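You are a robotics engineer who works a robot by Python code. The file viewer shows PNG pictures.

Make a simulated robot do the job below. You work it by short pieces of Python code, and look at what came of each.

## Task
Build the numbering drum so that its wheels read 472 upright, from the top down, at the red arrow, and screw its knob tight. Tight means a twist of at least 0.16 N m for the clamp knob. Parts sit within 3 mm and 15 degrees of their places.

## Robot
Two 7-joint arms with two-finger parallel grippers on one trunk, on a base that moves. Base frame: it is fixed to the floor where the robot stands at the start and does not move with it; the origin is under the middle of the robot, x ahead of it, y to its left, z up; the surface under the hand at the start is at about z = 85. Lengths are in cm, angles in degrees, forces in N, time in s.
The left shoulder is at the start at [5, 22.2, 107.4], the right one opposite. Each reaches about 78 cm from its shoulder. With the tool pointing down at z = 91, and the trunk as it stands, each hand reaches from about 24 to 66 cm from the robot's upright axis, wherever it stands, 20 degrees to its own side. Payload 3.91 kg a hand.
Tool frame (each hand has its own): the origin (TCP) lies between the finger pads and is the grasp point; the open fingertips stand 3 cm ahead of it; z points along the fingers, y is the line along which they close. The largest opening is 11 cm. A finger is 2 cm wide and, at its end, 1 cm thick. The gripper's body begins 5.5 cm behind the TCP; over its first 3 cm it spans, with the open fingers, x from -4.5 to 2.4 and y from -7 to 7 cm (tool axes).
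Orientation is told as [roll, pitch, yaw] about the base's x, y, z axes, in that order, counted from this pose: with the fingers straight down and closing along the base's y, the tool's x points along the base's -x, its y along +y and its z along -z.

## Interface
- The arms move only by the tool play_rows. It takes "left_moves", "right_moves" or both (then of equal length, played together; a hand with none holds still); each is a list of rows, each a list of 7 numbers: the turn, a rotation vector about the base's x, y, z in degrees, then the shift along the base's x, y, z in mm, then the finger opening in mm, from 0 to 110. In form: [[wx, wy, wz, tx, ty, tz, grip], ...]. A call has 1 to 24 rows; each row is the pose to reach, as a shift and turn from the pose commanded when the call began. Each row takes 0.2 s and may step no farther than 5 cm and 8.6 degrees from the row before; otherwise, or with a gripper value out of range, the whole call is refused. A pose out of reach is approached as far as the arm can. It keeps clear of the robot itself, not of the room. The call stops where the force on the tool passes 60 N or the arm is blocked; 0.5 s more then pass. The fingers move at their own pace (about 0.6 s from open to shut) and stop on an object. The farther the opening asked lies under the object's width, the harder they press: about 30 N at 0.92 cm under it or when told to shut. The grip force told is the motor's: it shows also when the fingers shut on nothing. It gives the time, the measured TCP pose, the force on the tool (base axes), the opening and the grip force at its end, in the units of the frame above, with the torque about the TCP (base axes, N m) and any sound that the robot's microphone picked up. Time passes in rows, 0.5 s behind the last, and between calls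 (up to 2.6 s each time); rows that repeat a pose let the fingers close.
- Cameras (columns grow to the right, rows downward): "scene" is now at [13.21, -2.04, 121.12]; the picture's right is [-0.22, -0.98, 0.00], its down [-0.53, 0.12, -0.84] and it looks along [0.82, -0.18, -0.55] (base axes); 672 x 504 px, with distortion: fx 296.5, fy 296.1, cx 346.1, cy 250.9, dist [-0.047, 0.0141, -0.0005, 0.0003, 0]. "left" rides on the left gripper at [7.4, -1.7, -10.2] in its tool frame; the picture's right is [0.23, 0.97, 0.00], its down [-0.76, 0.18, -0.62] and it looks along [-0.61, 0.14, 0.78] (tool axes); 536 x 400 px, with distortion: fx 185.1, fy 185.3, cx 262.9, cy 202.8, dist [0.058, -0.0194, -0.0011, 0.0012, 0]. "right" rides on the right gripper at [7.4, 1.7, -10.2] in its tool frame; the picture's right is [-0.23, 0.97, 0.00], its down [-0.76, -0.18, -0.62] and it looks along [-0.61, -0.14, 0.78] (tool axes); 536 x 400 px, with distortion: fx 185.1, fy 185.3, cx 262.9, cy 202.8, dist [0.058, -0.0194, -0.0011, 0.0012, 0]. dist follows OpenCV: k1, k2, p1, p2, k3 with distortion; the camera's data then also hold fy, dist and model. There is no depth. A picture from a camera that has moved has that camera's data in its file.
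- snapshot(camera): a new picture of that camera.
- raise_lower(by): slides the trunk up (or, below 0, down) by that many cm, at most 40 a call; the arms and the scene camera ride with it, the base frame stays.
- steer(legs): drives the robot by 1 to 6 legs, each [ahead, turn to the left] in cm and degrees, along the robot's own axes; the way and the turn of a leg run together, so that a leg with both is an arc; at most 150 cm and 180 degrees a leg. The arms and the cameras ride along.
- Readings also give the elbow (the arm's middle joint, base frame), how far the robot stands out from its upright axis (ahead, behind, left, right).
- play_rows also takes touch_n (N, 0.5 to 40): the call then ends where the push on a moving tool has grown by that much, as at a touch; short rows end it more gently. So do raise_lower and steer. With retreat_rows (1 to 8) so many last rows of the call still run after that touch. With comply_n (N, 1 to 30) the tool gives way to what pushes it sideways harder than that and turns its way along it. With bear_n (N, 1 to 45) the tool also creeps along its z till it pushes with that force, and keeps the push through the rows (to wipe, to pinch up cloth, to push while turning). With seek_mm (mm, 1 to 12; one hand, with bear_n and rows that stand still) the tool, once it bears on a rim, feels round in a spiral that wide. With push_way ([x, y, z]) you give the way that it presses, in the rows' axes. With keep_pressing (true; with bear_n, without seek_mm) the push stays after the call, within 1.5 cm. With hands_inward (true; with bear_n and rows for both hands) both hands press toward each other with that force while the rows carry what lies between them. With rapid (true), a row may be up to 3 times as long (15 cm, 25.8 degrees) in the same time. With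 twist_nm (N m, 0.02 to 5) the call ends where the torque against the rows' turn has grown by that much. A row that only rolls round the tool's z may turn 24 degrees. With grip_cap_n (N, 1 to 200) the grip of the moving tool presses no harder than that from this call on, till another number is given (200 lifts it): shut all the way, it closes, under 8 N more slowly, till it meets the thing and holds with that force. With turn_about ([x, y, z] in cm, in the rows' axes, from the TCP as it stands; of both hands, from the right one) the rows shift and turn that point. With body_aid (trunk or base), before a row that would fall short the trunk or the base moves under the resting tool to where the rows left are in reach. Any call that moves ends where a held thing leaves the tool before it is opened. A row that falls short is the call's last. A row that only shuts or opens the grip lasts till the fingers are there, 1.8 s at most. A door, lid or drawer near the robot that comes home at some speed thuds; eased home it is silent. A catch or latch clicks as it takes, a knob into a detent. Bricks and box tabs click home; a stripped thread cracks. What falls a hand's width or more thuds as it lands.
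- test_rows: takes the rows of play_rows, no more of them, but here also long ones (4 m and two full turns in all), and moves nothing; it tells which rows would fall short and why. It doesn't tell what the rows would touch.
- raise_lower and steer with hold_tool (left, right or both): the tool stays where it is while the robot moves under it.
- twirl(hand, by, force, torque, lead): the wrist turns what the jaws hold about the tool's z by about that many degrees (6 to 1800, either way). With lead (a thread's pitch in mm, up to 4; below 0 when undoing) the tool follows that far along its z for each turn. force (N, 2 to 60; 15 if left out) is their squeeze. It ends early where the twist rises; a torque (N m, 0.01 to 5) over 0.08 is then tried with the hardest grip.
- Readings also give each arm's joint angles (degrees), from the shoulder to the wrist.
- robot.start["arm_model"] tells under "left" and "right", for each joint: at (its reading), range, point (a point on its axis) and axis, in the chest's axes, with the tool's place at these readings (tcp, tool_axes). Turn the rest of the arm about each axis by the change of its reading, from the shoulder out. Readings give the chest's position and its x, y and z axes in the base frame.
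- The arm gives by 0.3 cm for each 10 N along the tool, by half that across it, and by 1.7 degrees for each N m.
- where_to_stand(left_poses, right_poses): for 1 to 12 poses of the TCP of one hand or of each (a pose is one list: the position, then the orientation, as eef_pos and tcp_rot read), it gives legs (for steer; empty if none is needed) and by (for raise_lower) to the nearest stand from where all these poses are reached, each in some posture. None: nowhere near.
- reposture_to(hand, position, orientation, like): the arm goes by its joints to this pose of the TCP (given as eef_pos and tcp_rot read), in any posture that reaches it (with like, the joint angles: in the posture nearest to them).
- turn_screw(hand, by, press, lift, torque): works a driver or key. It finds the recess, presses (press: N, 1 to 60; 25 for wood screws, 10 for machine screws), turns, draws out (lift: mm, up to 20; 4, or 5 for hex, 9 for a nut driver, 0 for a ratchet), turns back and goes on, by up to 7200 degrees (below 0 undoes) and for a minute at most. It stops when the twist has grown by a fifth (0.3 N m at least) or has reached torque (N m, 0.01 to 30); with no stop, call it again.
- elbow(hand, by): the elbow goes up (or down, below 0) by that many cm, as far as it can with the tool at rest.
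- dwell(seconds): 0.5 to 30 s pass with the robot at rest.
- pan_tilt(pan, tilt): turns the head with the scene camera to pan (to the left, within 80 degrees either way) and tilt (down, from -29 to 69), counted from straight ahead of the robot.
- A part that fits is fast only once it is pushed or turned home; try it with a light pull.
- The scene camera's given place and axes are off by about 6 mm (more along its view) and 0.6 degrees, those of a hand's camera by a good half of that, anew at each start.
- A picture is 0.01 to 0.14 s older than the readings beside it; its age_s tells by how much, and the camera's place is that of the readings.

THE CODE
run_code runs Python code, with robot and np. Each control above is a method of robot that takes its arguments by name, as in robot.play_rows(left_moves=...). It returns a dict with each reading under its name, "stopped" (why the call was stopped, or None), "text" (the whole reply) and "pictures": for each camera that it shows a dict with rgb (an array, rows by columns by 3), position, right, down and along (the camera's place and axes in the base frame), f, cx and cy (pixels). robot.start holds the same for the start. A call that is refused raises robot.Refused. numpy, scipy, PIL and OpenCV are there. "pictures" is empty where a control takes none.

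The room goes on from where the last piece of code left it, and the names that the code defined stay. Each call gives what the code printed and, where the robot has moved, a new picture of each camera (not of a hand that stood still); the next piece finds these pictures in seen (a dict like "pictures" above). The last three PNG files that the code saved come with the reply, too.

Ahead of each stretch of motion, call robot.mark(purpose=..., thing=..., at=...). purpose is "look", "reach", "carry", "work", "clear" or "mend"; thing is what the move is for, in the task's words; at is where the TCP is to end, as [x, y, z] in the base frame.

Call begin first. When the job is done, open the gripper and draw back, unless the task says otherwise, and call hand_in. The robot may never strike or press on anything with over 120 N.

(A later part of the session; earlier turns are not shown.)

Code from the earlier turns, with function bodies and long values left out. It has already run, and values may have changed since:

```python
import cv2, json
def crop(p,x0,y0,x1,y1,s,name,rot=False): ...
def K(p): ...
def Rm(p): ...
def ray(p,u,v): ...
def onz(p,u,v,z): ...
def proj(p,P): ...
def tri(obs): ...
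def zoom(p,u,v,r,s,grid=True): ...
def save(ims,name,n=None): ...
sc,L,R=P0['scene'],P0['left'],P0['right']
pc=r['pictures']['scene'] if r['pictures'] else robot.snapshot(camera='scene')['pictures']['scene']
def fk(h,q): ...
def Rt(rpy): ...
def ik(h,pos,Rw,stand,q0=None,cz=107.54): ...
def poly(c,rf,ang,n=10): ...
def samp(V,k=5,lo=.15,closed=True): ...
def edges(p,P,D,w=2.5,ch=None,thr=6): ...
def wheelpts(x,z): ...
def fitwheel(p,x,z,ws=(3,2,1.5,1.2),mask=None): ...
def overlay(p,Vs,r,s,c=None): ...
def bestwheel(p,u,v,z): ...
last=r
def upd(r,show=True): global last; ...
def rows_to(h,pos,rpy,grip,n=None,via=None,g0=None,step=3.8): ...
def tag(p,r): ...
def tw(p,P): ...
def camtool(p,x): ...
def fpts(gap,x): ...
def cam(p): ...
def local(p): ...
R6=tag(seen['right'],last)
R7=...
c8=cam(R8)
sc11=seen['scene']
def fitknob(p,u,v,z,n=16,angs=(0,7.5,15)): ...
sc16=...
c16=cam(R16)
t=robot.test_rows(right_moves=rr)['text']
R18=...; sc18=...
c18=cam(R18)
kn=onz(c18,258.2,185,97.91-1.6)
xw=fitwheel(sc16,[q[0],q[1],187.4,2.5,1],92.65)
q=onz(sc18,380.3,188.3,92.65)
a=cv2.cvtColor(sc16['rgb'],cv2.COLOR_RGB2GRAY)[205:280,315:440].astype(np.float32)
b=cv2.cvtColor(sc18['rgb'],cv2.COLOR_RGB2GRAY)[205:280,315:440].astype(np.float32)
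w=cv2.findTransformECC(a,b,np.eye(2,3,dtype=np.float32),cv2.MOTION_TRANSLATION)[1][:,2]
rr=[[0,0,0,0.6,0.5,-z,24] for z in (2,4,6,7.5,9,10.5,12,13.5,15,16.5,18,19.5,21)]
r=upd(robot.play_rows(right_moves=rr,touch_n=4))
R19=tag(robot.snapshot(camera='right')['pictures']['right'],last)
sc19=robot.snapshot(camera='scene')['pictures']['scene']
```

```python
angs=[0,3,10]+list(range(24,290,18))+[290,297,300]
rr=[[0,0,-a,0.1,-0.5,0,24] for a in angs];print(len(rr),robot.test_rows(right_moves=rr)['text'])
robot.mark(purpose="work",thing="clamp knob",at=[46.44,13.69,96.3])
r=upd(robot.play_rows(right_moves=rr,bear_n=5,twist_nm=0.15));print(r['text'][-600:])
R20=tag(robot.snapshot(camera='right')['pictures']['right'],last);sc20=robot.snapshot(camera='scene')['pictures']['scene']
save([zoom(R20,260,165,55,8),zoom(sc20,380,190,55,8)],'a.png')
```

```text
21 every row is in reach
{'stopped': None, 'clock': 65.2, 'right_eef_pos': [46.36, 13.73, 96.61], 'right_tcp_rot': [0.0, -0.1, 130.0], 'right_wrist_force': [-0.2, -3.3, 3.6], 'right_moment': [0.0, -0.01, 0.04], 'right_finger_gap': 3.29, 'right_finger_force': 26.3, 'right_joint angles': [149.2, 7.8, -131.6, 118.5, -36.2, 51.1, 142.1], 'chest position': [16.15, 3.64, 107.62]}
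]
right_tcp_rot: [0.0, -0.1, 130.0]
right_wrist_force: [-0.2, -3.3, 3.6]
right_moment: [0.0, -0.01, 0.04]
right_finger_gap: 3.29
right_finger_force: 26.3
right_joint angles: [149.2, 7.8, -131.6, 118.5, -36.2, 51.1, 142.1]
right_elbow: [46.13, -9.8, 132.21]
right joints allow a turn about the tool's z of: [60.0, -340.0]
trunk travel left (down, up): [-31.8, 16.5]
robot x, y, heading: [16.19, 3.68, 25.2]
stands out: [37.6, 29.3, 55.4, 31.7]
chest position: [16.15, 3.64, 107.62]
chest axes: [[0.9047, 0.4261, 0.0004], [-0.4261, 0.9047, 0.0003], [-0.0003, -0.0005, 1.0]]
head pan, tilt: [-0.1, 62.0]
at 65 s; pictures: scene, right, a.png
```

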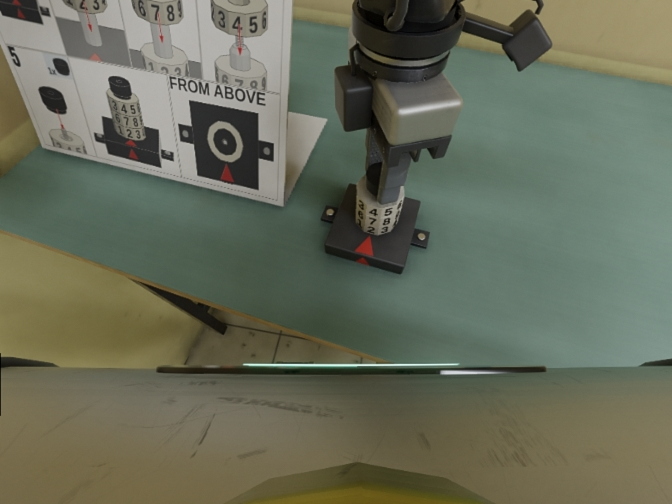

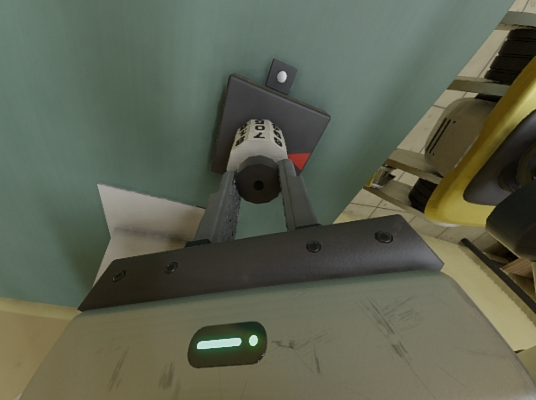

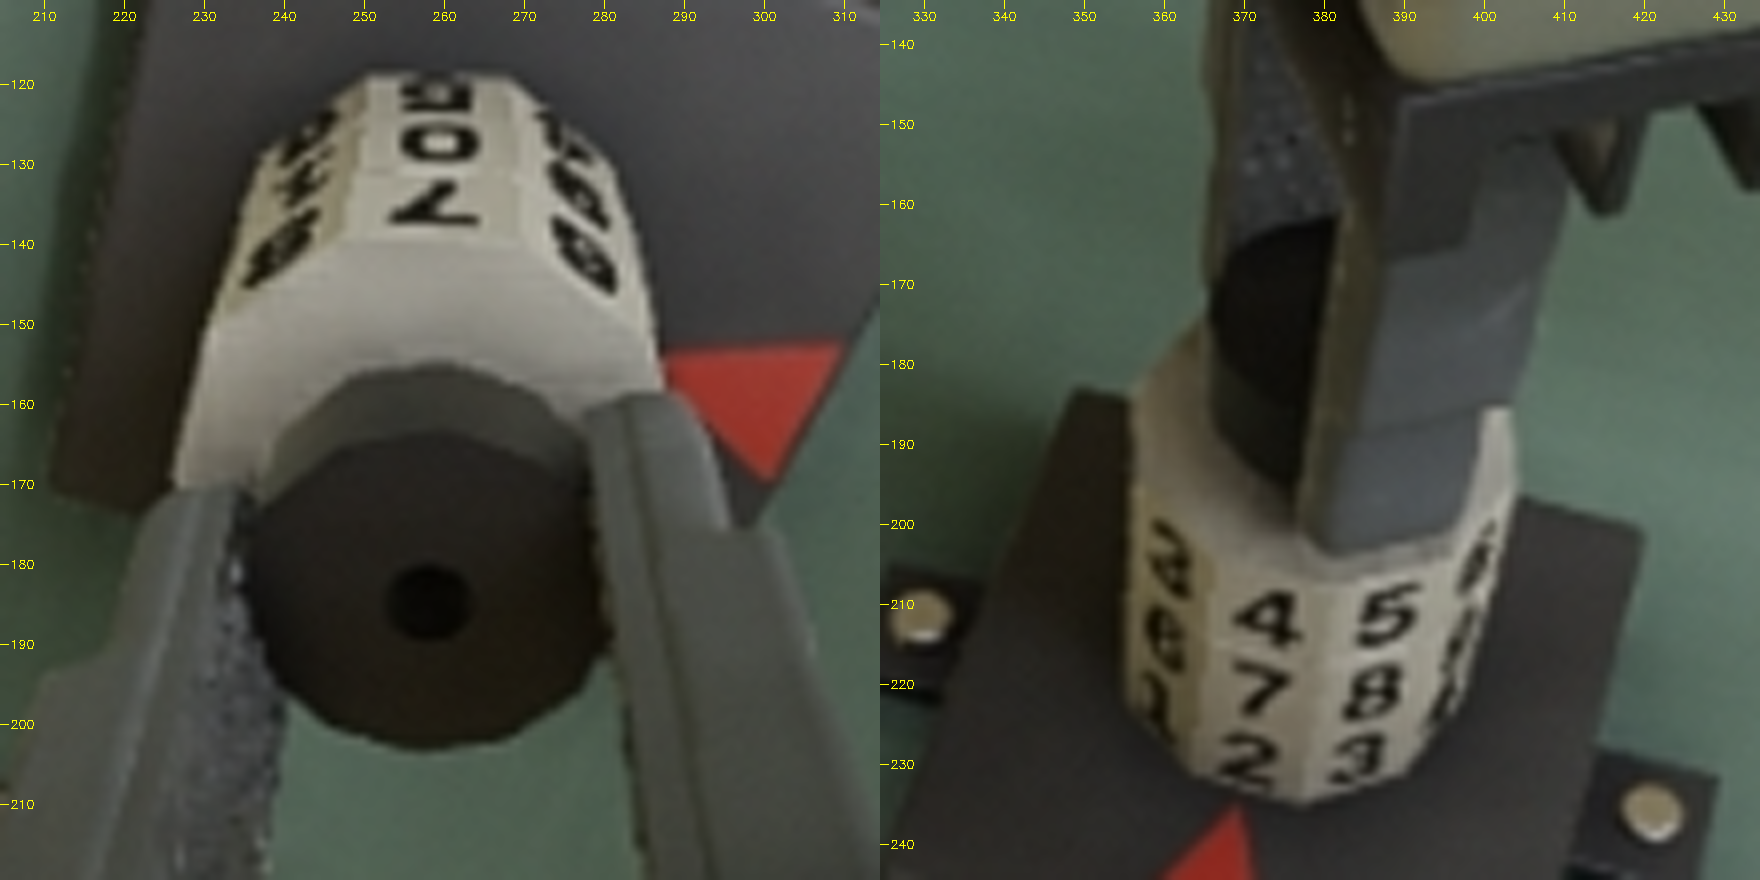

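```python
robot.mark(purpose="work",thing="clamp knob",at=[46.36,13.68,96.7])
r=upd(robot.play_rows(right_moves=[[0,0,0,0,-0.5,z,24] for z in (1,2,3,3,3)]));print(r['text'][-900:])
sc21=robot.snapshot(camera='scene')['pictures']['scene'];R21=tag(robot.snapshot(camera='right')['pictures']['right'],last)
save([zoom(sc20,380,190,45,9),zoom(sc21,380,190,45,9)],'a.png')
```

```text
{'stopped': None, 'clock': 66.3, 'right_eef_pos': [46.36, 13.73, 96.61], 'right_tcp_rot': [0.1, 0.0, 129.8], 'right_wrist_force': [-1.2, -2.5, -4.0], 'right_moment': [0.02, -0.06, 0.03], 'right_finger_gap': 3.29, 'right_finger_force': 26.5, 'right_joint angles': [149.3, 7.8, -131.6, 118.5, -36.1, 51.1, 142.3], 'chest position': [16.17, 3.66, 107.62]}
 0.0]
left_mean force: [-0.15, -0.27, 0.04]
left_moment: [0.04, -0.02, -0.03]
left_finger_gap: 11.01
left_finger_force: 0.1
left_joint angles: [168.9, 64.3, -127.1, 107.6, -49.6, 115.4, -119.5]
left_elbow: [4.03, 50.95, 121.11]
right_eef_pos: [46.36, 13.73, 96.61]
right_tcp_rot: [0.1, 0.0, 129.8]
right_wrist_force: [-1.2, -2.5, -4.0]
right_mean force: [-1.73, -2.73, -3.68]
right_moment: [0.02, -0.06, 0.03]
right_finger_gap: 3.29
right_finger_force: 26.5
right_joint angles: [149.3, 7.8, -131.6, 118.5, -36.1, 51.1, 142.3]
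right_elbow: [46.13, -9.8, 132.21]
right joints allow a turn about the tool's z of: [60.0, -340.0]
trunk travel left (down, up): [-31.8, 16.5]
robot x, y, heading: [16.19, 3.68, 25.2]
stands out: [37.6, 29.3, 55.4, 31.7]
chest position: [16.17, 3.66, 107.62]
chest axes: [[0.9047, 0.4261, 0.0001], [-0.4261, 0.9047, 0.0002], [0.0, -0.0002, 1.0]]
head pan, tilt: [-0.1, 62.0]
at 66 s; pictures: scene, a.png
```

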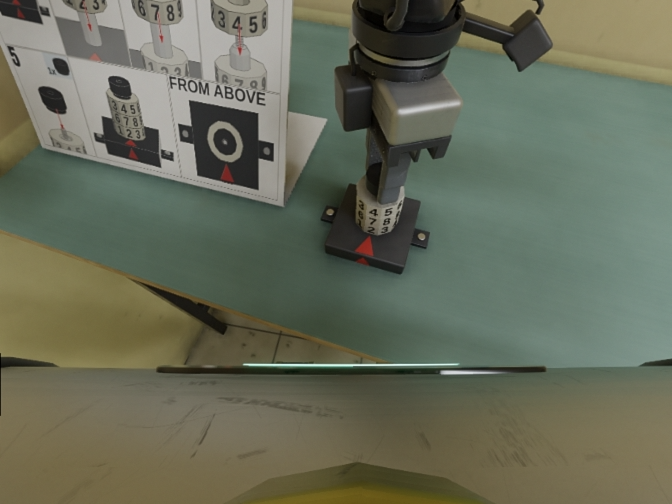

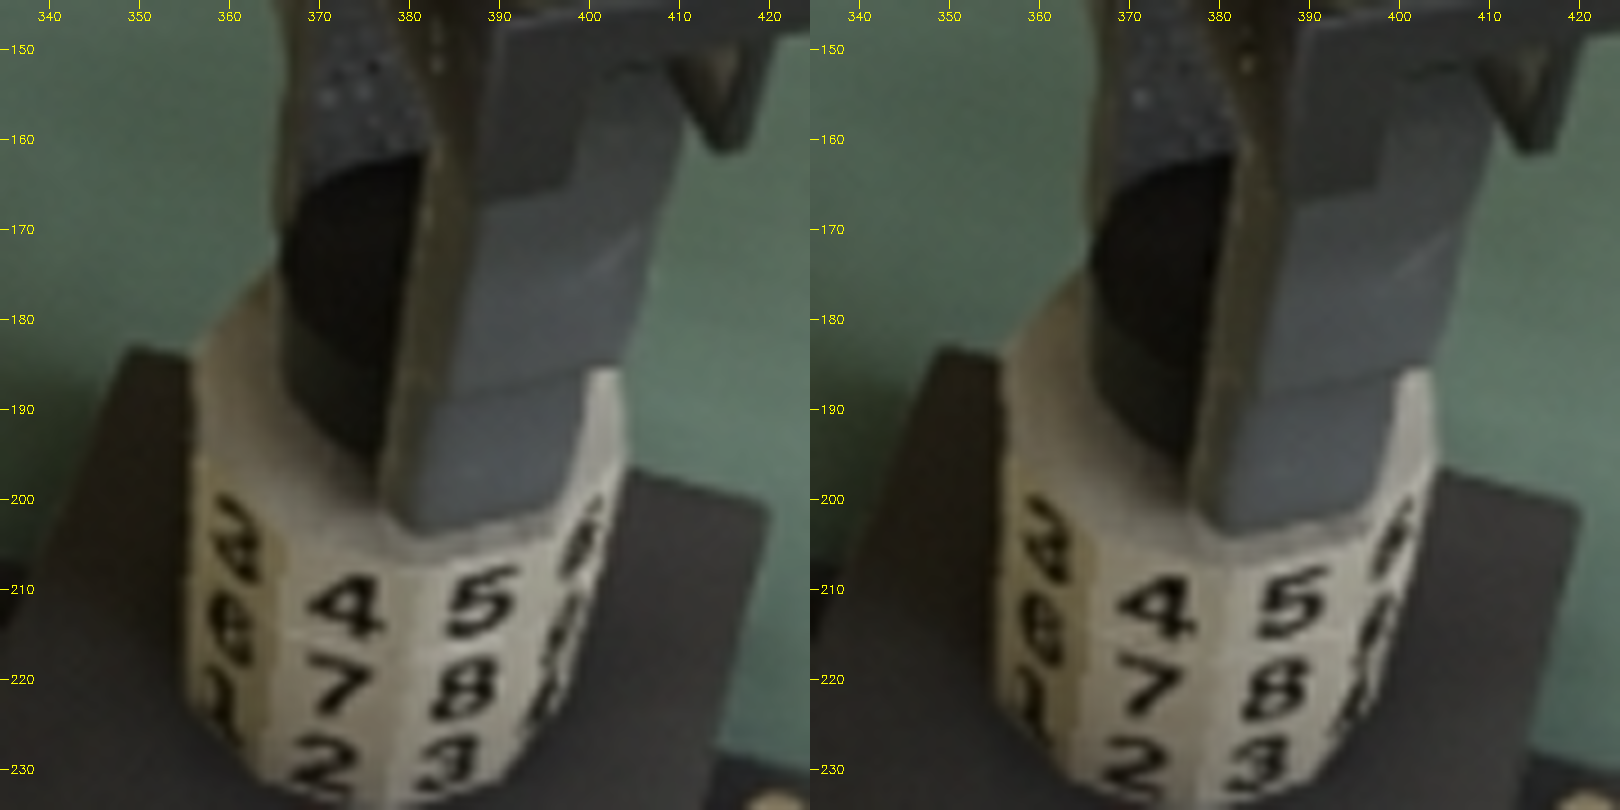

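```python
robot.mark(purpose="work",thing="clamp knob",at=[46.36,13.7,96.5])
rr=[[0,0,0,-0.2,-0.4,0,24],[0,0,0,-0.2,-0.4,0,43]]+[[0,0,a,-0.2,-0.4,0,43] for a in (10,30,52,74,96,118,140,160,174,180)]
rr=rr[1:]
r=upd(robot.play_rows(right_moves=rr))
R22=tag(robot.snapshot(camera='right')['pictures']['right'],last);sc22=robot.snapshot(camera='scene')['pictures']['scene']
k22=fitknob(local(R22),258,184,-1.7,12);print(k22)
if r['stopped'] is None and np.hypot(*k22[0][:2])<.2:
    r=upd(robot.twirl(hand='right',by=720,force=12,torque=0.24,lead=1.0));print(r['text'][-500:])
R23=tag(robot.snapshot(camera='right')['pictures']['right'],last);sc23=robot.snapshot(camera='scene')['pictures']['scene']
save([zoom(R22,260,170,50,7),zoom(sc22,380,195,50,7),zoom(R23,260,170,50,7),zoom(sc23,380,195,50,7)],'a.png',2)
```

```text
{'stopped': None, 'clock': 69.8, 'right_eef_pos': [46.47, 13.64, 96.88], 'right_tcp_rot': [0.2, -0.2, -49.9], 'right_wrist_force': [0.8, 0.1, -0.4], 'right_moment': [-0.04, 0.0, 0.0], 'right_finger_gap': 4.3, 'right_finger_force': 0.0, 'right_joint angles': [120.7, 22.7, -103.2, 118.5, -65.2, 76.9, -15.2], 'chest position': [16.17, 3.67, 107.61]}
(array([ 0.02, -0.  , -4.08,  1.72,  0.41]), np.float64(0.10399583220130273), np.int64(57))
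{'stopped': None, 'clock': 97.2, 'right_eef_pos': [46.34, 13.71, 96.65], 'right_tcp_rot': [0.6, -0.3, 129.6], 'right_wrist_force': [-0.6, -1.0, 0.5], 'right_moment': [-0.01, -0.03, 0.01], 'right_finger_gap': 5.08, 'right_finger_force': 0.1, 'right_joint angles': [138.2, 15.8, -121.3, 118.3, -50.0, 60.5, 153.7], 'chest position': [16.12, 3.61, 107.66]}

right_moment: [-0.01, -0.03, 0.01]
right_finger_gap: 5.08
right_finger_force: 0.1
right_joint angles: [138.2, 15.8, -121.3, 118.3, -50.0, 60.5, 153.7]
right_elbow: [51.22, -11.39, 128.7]
trunk travel left (down, up): [-31.8, 16.5]
robot x, y, heading: [16.19, 3.68, 25.2]
stands out: [37.7, 29.3, 55.5, 35.1]
chest position: [16.12, 3.61, 107.66]
chest axes: [[0.9047, 0.4261, 0.0002], [-0.4261, 0.9047, -0.0003], [-0.0003, 0.0002, 1.0]]
head pan, tilt: [-0.1, 62.0]
fingers rolled: 720.0
strokes: 5
at 97 s; pictures: scene, right, a.png
```

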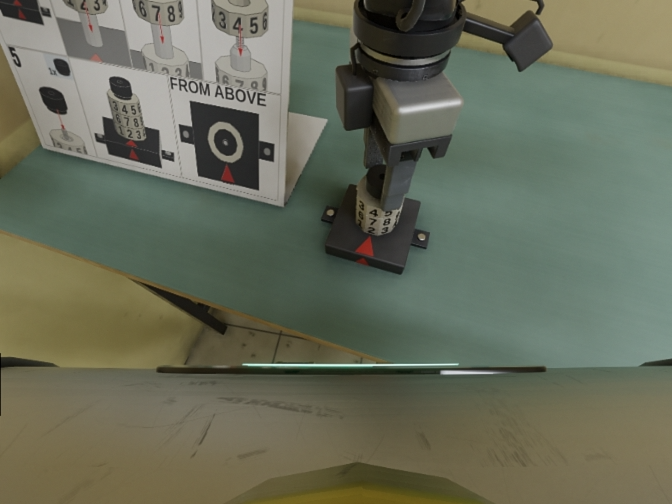

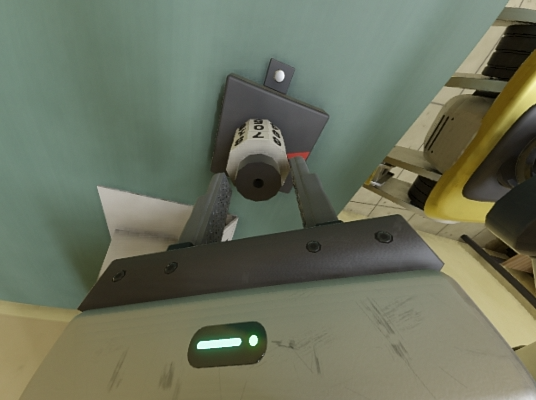

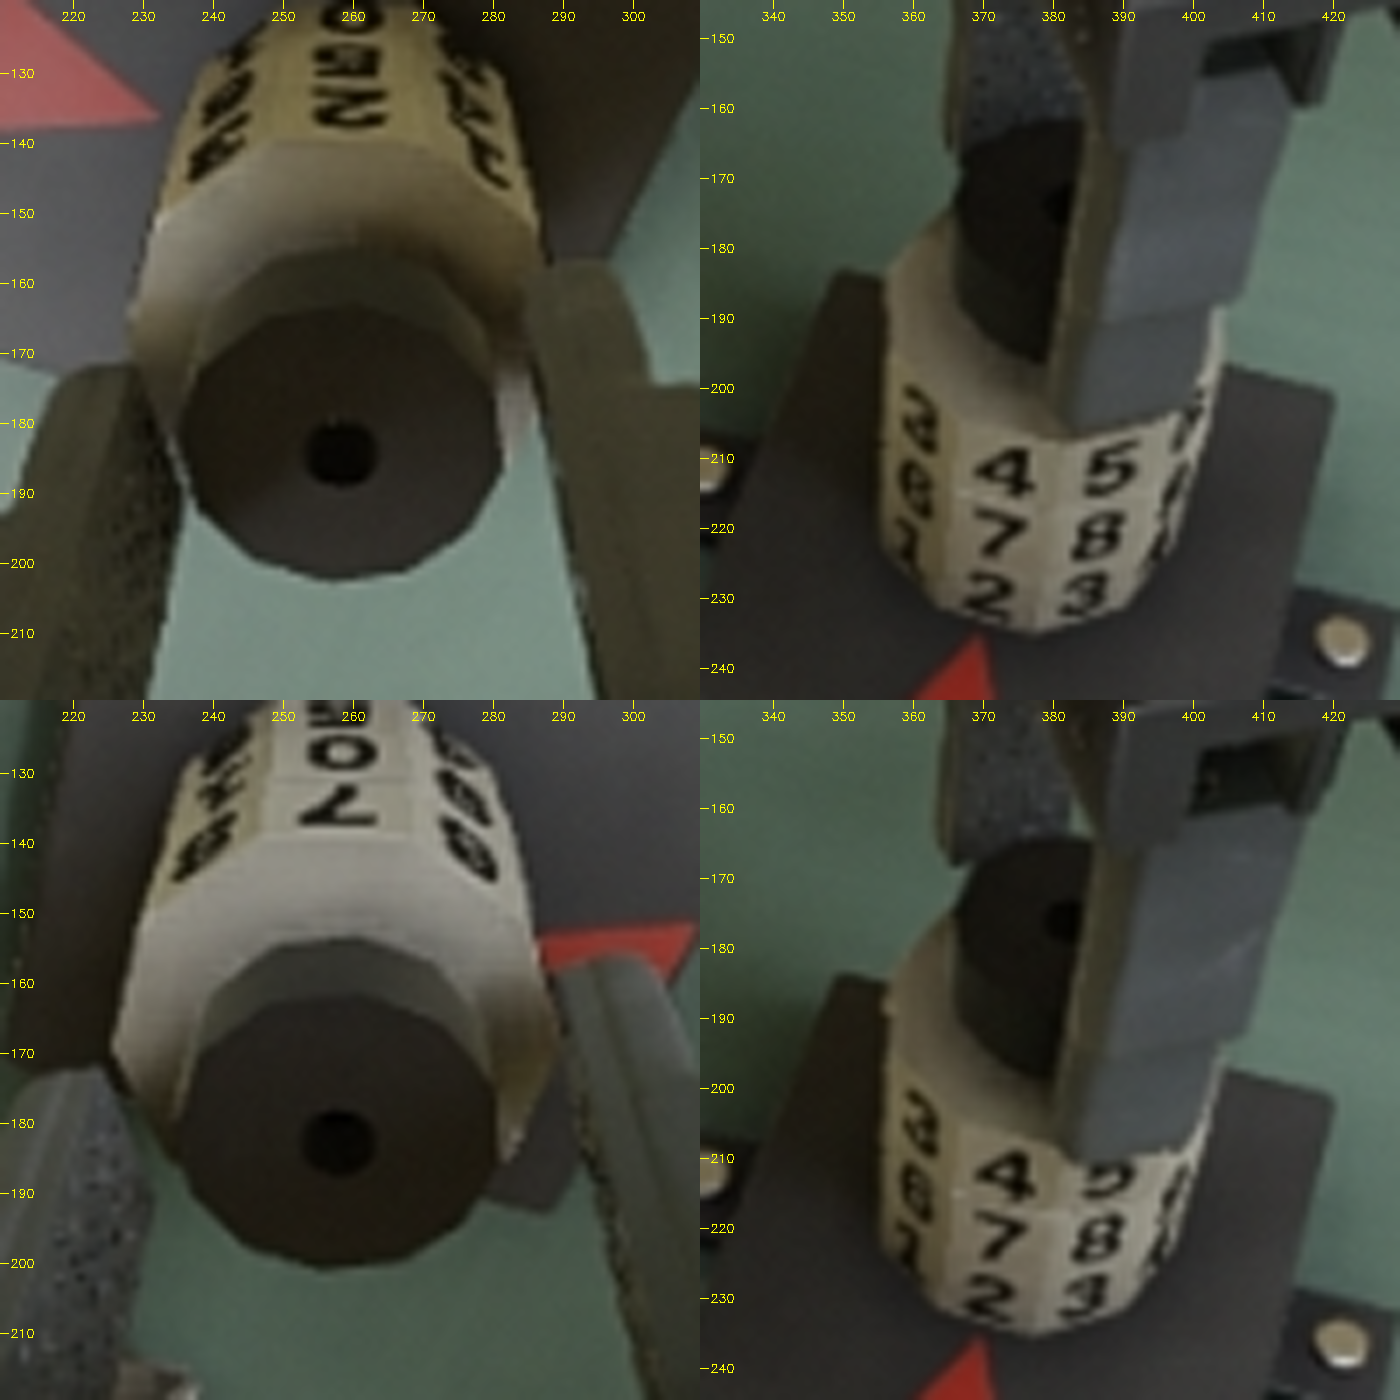

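```python
print(r['text'][:200], [k for k in r.keys()][-8:])
robot.mark(purpose="work",thing="clamp knob",at=[46.4,13.68,96.1])
rr=[[0,0,a,0,0,0,50-7*min(1,a/100)] for a in (10,30,52,74,96,118,140,160,174,180)]
r=upd(robot.play_rows(right_moves=rr))
R24=tag(robot.snapshot(camera='right')['pictures']['right'],last)
k24=fitknob(local(R24),258,183,-1.9,12);print(k24)
if r['stopped'] is None and np.hypot(*k24[0][:2])<.2:
    r=upd(robot.twirl(hand='right',by=1620,force=12,torque=0.24,lead=1.5));print(r['text'][-500:])
R25=tag(robot.snapshot(camera='right')['pictures']['right'],last);sc25=robot.snapshot(camera='scene')['pictures']['scene']
save([zoom(R25,260,170,50,8),zoom(sc25,380,195,50,8)],'a.png',2)
```

```text
clock: 97.2
left_eef_pos: [28.52, 45.28, 115.94]
left_tcp_rot: [-0.3, -0.1, 43.8]
left_wrist_force: [0.0, 0.0, 0.0]
left_mean force: [0.11, -0.43, 0.31]
left_moment: [0.0, -0.01, 0.01]
left_finger_gap ['robot x, y, heading', 'stands out', 'chest position', 'chest axes', 'head pan, tilt', 'fingers rolled', 'strokes', 'pictures']
{'stopped': None, 'clock': 99.6, 'right_eef_pos': [46.43, 13.69, 96.6], 'right_tcp_rot': [0.2, -0.3, -50.3], 'right_wrist_force': [0.3, 0.3, 0.6], 'right_moment': [0.03, 0.0, 0.0], 'right_finger_gap': 4.18, 'right_finger_force': 0.0, 'right_joint angles': [113.1, 23.7, -96.1, 118.5, -70.1, 83.4, -12.0], 'chest position': [16.27, 3.64, 107.53]}
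(array([ 0.1 , -0.12, -5.83,  1.74,  0.42]), np.float64(0.1394384956044897), np.int64(57))
{'stopped': 'the twist at the wrist rose to the torque asked for', 'clock': 122.8, 'right_eef_pos': [46.44, 13.78, 96.39], 'right_tcp_rot': [0.4, 0.6, -102.5], 'right_wrist_force': [0.4, -0.1, -0.4], 'right_moment': [0.02, 0.0, 0.01], 'right_finger_gap': 5.06, 'right_finger_force': 0.1, 'right_joint angles': [124.3, 21.9, -107.2, 119.2, -63.6, 72.7, 36.2], 'chest position': [16.26, 3.63, 107.53]}
r_gap: 5.06
right_finger_force: 0.1
right_joint angles: [124.3, 21.9, -107.2, 119.2, -63.6, 72.7, 36.2]
right_elbow: [55.65, -12.67, 123.04]
trunk travel left (down, up): [-31.7, 16.5]
robot x, y, heading: [16.19, 3.69, 25.2]
stands out: [39.9, 29.3, 55.4, 37.7]
chest position: [16.26, 3.63, 107.53]
chest axes: [[0.9047, 0.4262, 0.0], [-0.4262, 0.9047, 0.0], [0.0, 0.0, 1.0]]
head pan, tilt: [-0.1, 62.0]
fingers rolled: 404.0
strokes: 5
stopped: the twist at the wrist rose to the torque asked for
at 123 s; pictures: scene, right, a.png
```

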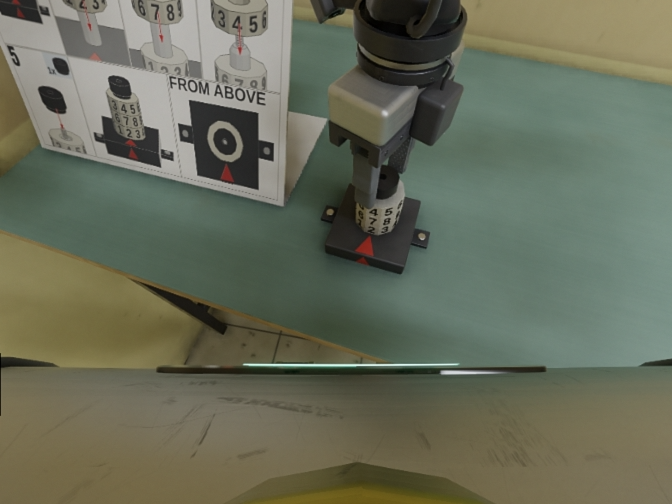

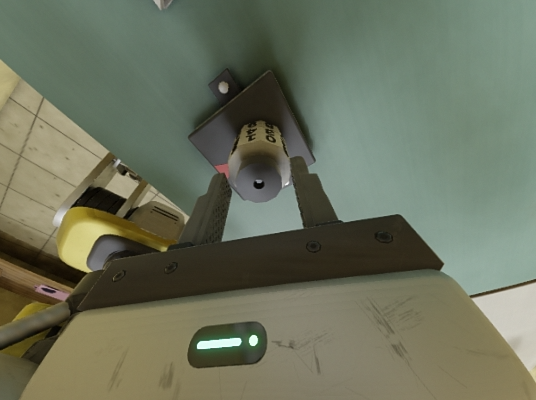

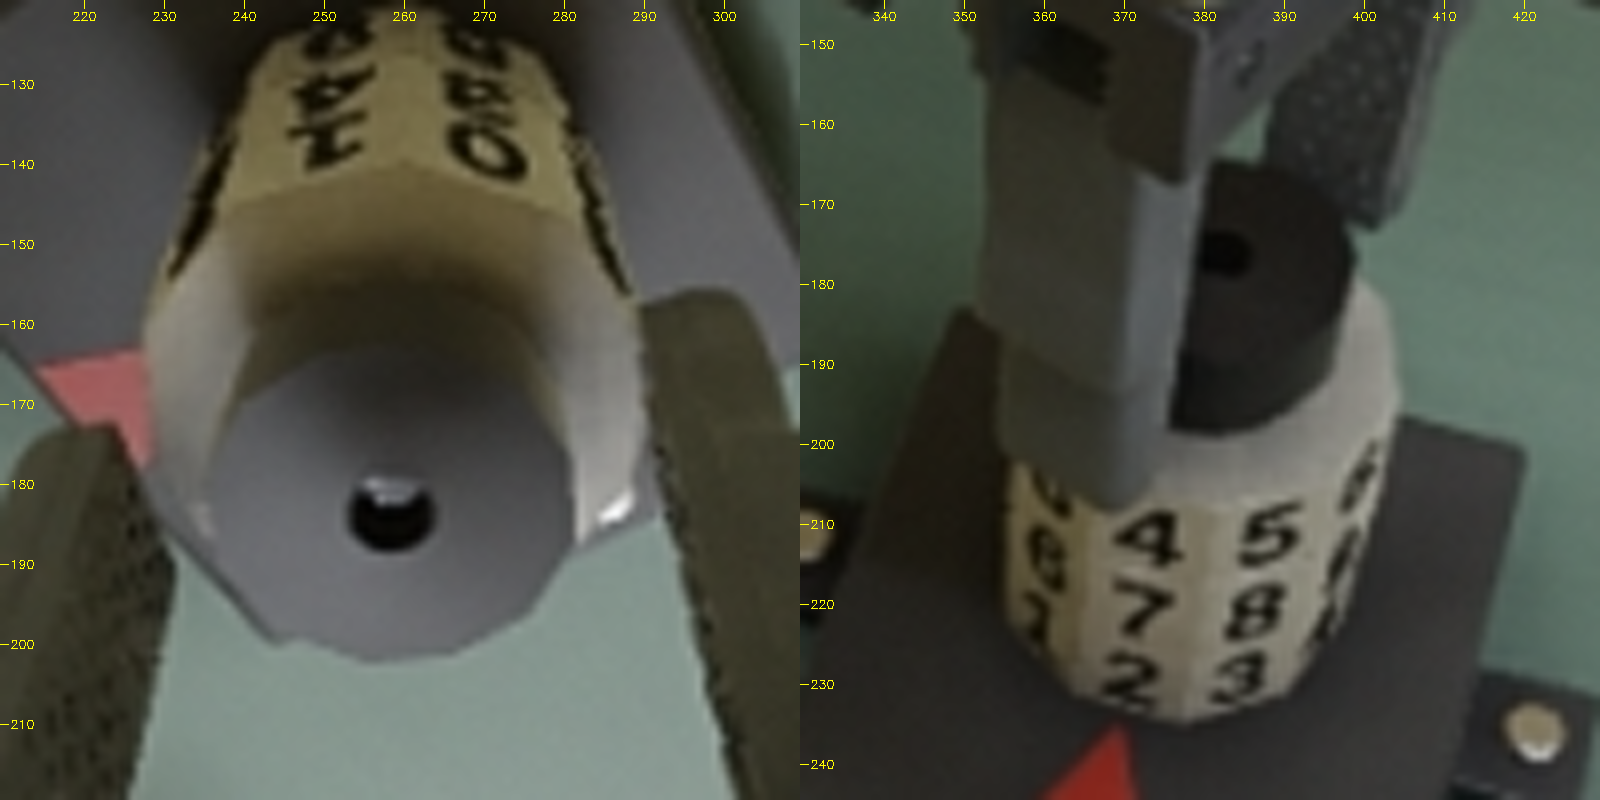

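```python
g=lambda p:cv2.cvtColor(p['rgb'],cv2.COLOR_RGB2GRAY)[212:280,315:440].astype(np.float32)
def shift(p): return cv2.findTransformECC(g(sc16),g(p),np.eye(2,3,dtype=np.float32),cv2.MOTION_TRANSLATION)[1][:,2]
def as16(p):
    q=dict(sc16);q['rgb']=p['rgb'];w=shift(p);q['cx']+=w[0];q['cy']+=w[1];return q
s25=as16(sc25);ax=xw[0][:2]
def zon(p,u,v,ax):
    o,d=ray(p,u,v);t=(ax-o[:2])@d[:2]/(d[:2]@d[:2]);return o+t*d
print('stud',zon(sc16,381.3,181.3,ax),'knob top',zon(s25,382.3,176.3,ax),'at 97.91',zon(as16(sc18),384.6,164.5,ax),'at 96.67',zon(as16(sc19),382.6,173.4,ax))
ims=[]
for zb in (92.65,92.95):
    ims.append(overlay(s25,[poly([*ax,zb],1.66,0,12),poly([*ax,92.65],xw[0][3],xw[0][2]),poly([*ax,94.45],1.66,0,12)],35,10))
l=local(R25)
for z in (-1.7,-1.9,-2.1): print(z,fitknob(l,258.5,184,z,12))
for z in (-3.3,-3.5,-3.7,-3.9):
    print(z,fitwheel(l,[0,0,187.4+102.5,2.57,1.0],z,mask=lambda P:(np.hypot(P[:,0],P[:,1])>2)&(proj(l,P)[:,1]<182)))
ims.append(overlay(l,[poly([.1,0,-3.5],2.57,187.4+102.5)],35,10));ims.append(zoom(sc25,380,188,35,10))
save(ims,'a.png',2)
```

```text
stud [45.93 13.6  93.75] knob top [45.94 13.57 94.5 ] at 97.91 [45.95 13.53 96.17] at 96.67 [45.94 13.57 94.94]
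-1.7 (array([-0.02,  0.01, -7.86,  1.74,  0.41]), np.float64(0.2181765991569668), np.int64(50))
-1.9 (array([ 0.1 , -0.02, -7.8 ,  1.77,  0.42]), np.float64(0.20568588934901005), np.int64(52))
-2.1 (array([ 0.23, -0.06, -7.31,  1.8 ,  0.43]), np.float64(0.23407237144843177), np.int64(51))
-3.3 (array([ -0.2 ,   0.09, 288.62,   2.52,   1.  ]), np.float64(0.5617078990980887), np.int64(27))
-3.5 (array([ -0.1 ,   0.06, 288.39,   2.56,   1.  ]), np.float64(0.5227430121467835), np.int64(26))
-3.7 (array([ -0.09,   0.05, 289.01,   2.57,   1.  ]), np.float64(0.41401714239149556), np.int64(23))
-3.9 (array([  0.03,   0.02, 288.5 ,   2.62,   1.  ]), np.float64(0.442320803457822), np.int64(23))
at 123 s; pictures: a.png
```

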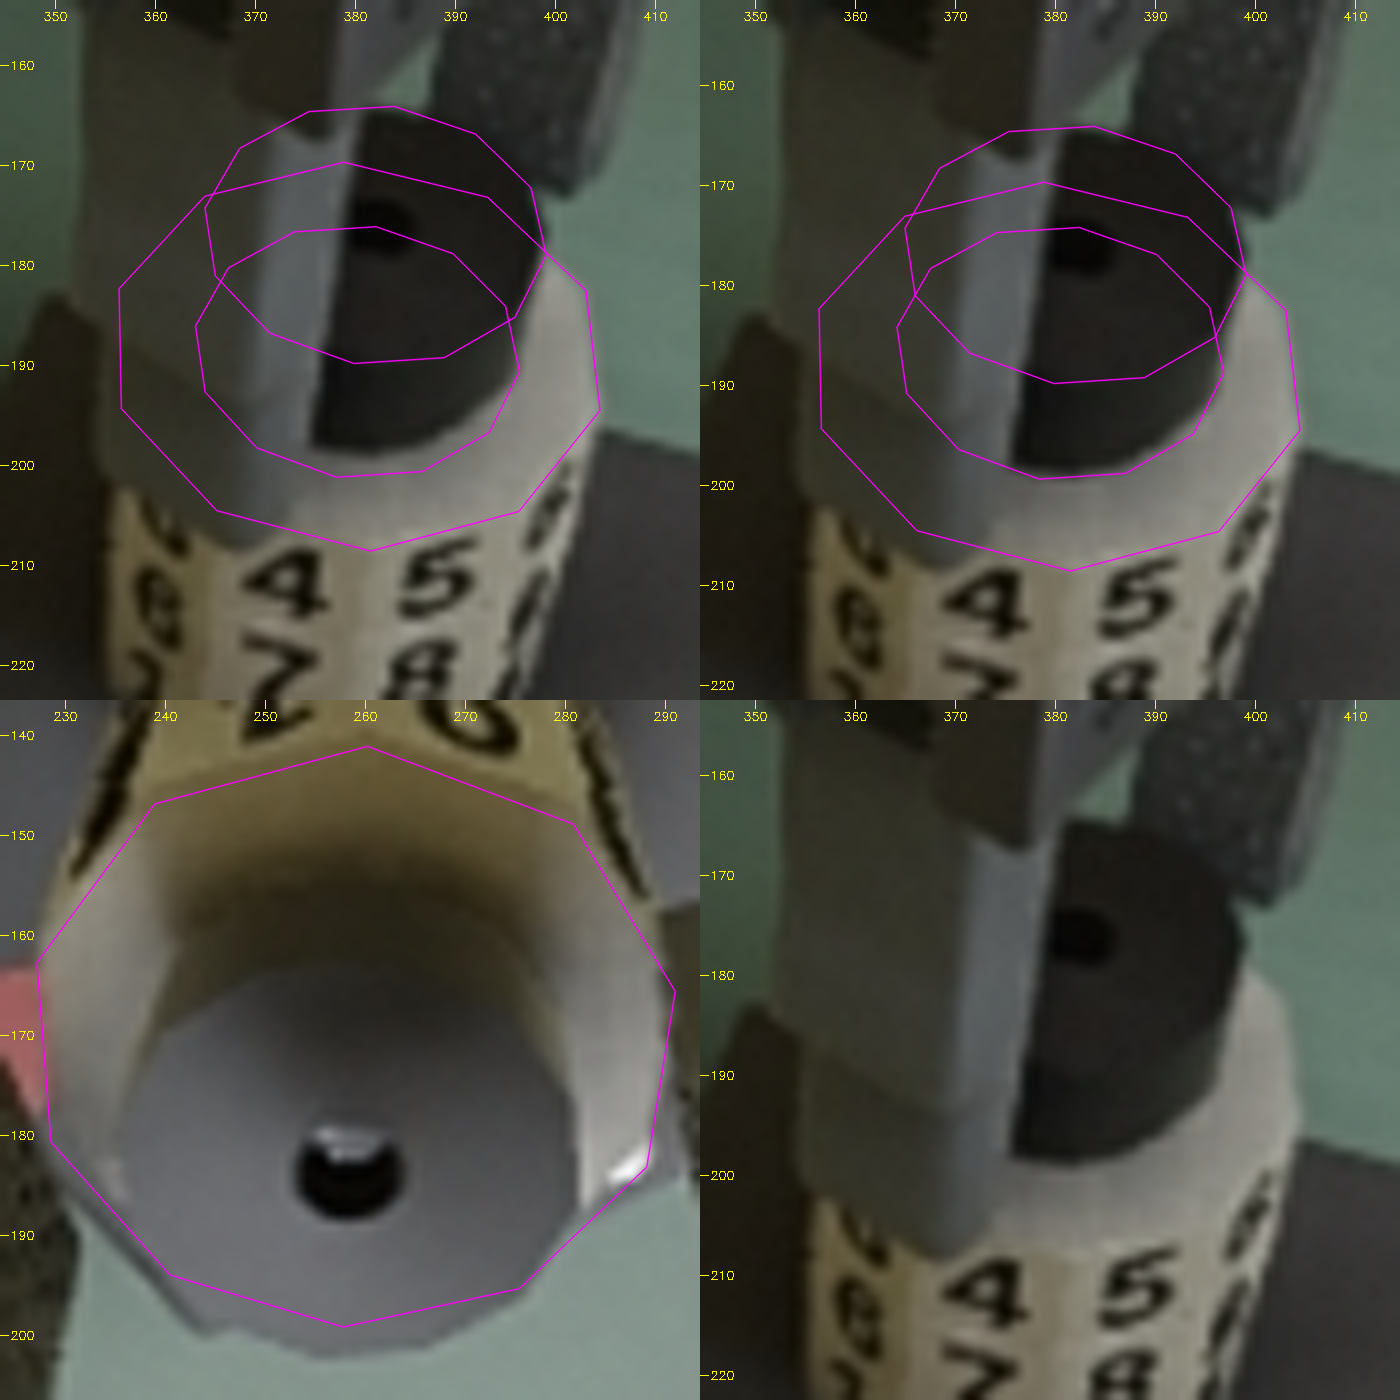

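```python
def br(im,g=.5): return (255*(im/255.)**g).astype(np.uint8)
snaps=[robot.snapshot(camera='scene')['pictures']['scene'] for i in range(6)]
avg=dict(snaps[0]);avg['rgb']=np.mean([s['rgb'] for s in snaps],0).astype(np.uint8)
save([br(zoom(avg,55,100,28,9)),br(zoom(avg,120,92,28,9)),br(zoom(pc,215,208,14,18)),br(zoom(R7,497,288,28,9)),br(zoom(sc,183,268,14,18)),br(zoom(sc11,385,117,14,18))],'a.png',3)
s11=as16(sc11) if False else sc11
print('knob on table: tri',tri([(c8,482.3,33.3),(c16,260.8,162.4),(cam(R7),501.6,294.7),(cam(R6),465.2,261.8)]))
print('R7 ray at knob axis',zon(cam(R7),501.6,294.7,np.array([66.6,20.25])),zon(cam(R6),465.2,261.8,np.array([66.6,20.25])))
```

```text
knob on table: tri (array([66.45, 20.26, 86.83]), [array([ 1.8, -1.2]), array([-0.4, -1.2]), array([1.3, 0.8]), array([-1.6, -0.6])])
R7 ray at knob axis [66.55 20.3  86.69] [66.45 20.39 86.94]
at 123 s; pictures: a.png
```

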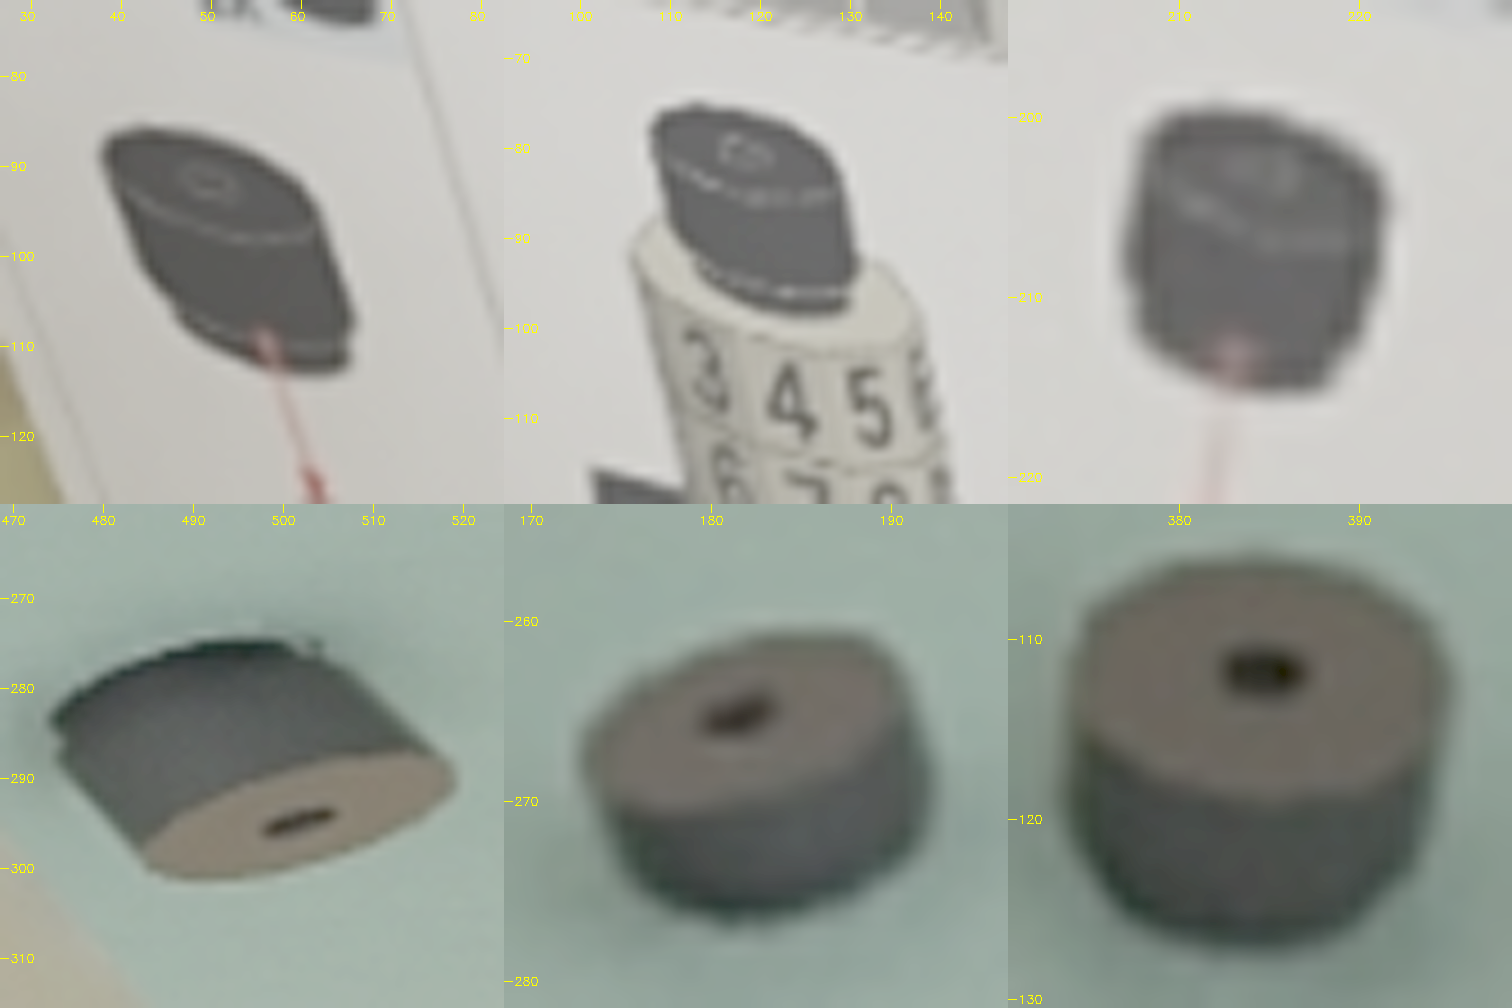

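```python
p=last['right_eef_pos']
rr=rows_to('right',[52,-2,106],[0,0,-60],70,via=[[p[0],p[1],104],[p[0]+1,p[1]-3,106]],g0=51)
t=robot.test_rows(right_moves=rr)['text'];print(t)
if 'every row' in t:
    robot.mark(purpose="clear",thing="clamp knob",at=[52,-2,106])
    r=upd(robot.play_rows(right_moves=rr))
scF=robot.snapshot(camera='scene')['pictures']['scene']
save([br(zoom(scF,378,215,62,8),.75)],'a.png')
sF=as16(scF)
print(fitwheel(sF,xw[0],92.65,ws=(1.5,1.2),mask=lambda P:(np.hypot(P[:,0]-ax[0],P[:,1]-ax[1])>2)&(proj(sF,P)[:,1]>180)))
print(fitknob(sF,382.3,176.3,94.5,12))
a,b=onz(sF,325,243.5,87.25),onz(sF,404.5,264.5,87.25);print('plate front normal',180+np.degrees(np.arctan2(b[0]-a[0],a[1]-b[1])))
```

```text
every row is in reach
{'stopped': None, 'clock': 124.8, 'right_eef_pos': [51.96, -2.22, 105.97], 'right_tcp_rot': [0.3, -0.2, -59.6], 'right_wrist_force': [-0.1, 0.7, -0.1], 'right_moment': [-0.01, 0.02, 0.0], 'right_finger_gap': 7.0, 'right_finger_force': 0.1, 'right_joint angles': [129.0, 57.7, -94.2, 125.6, -56.4, 100.9, -24.8], 'chest position': [16.27, 3.63, 107.52]}
(array([ 45.88,  13.58, 186.72,   2.5 ,   0.96]), np.float64(0.45416930033350444), np.int64(28))
(array([45.94, 13.59,  7.28,  1.65,  0.38]), np.float64(0.12124864592265364), np.int64(55))
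plate front normal 188.42339469993894
at 125 s; pictures: scene, right, a.png
```

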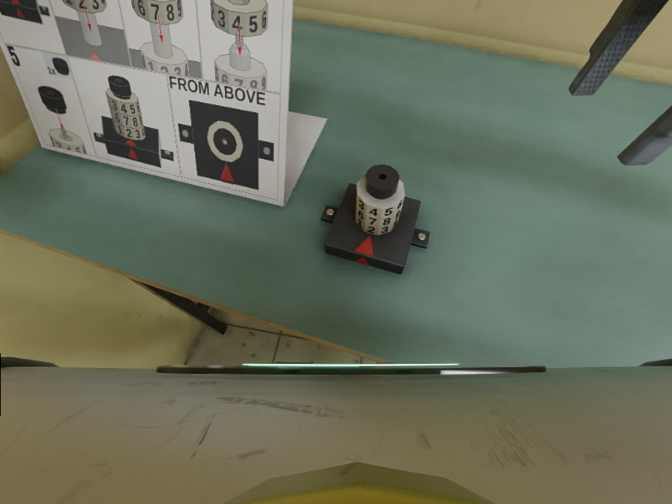

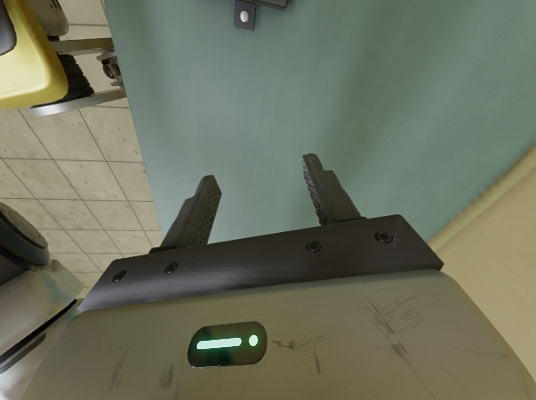

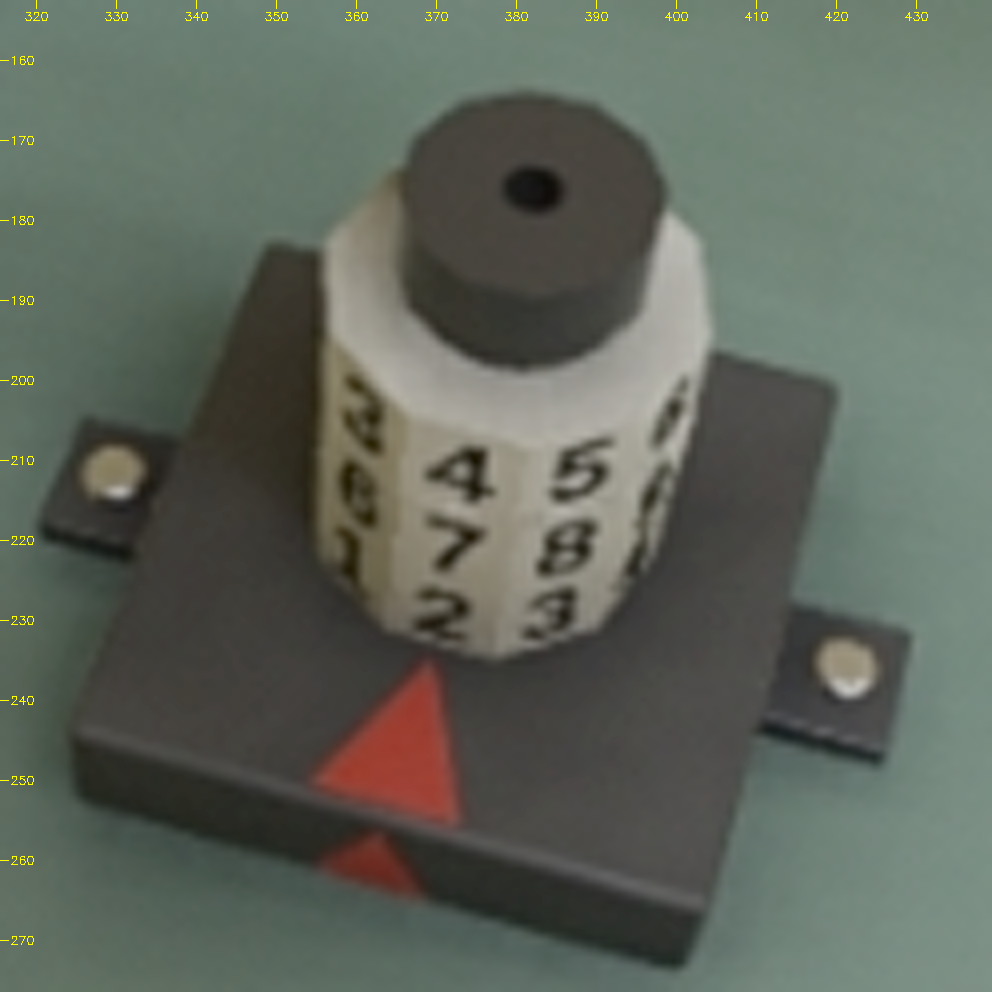

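Request:
hand_in()

```text
Handed in.
```

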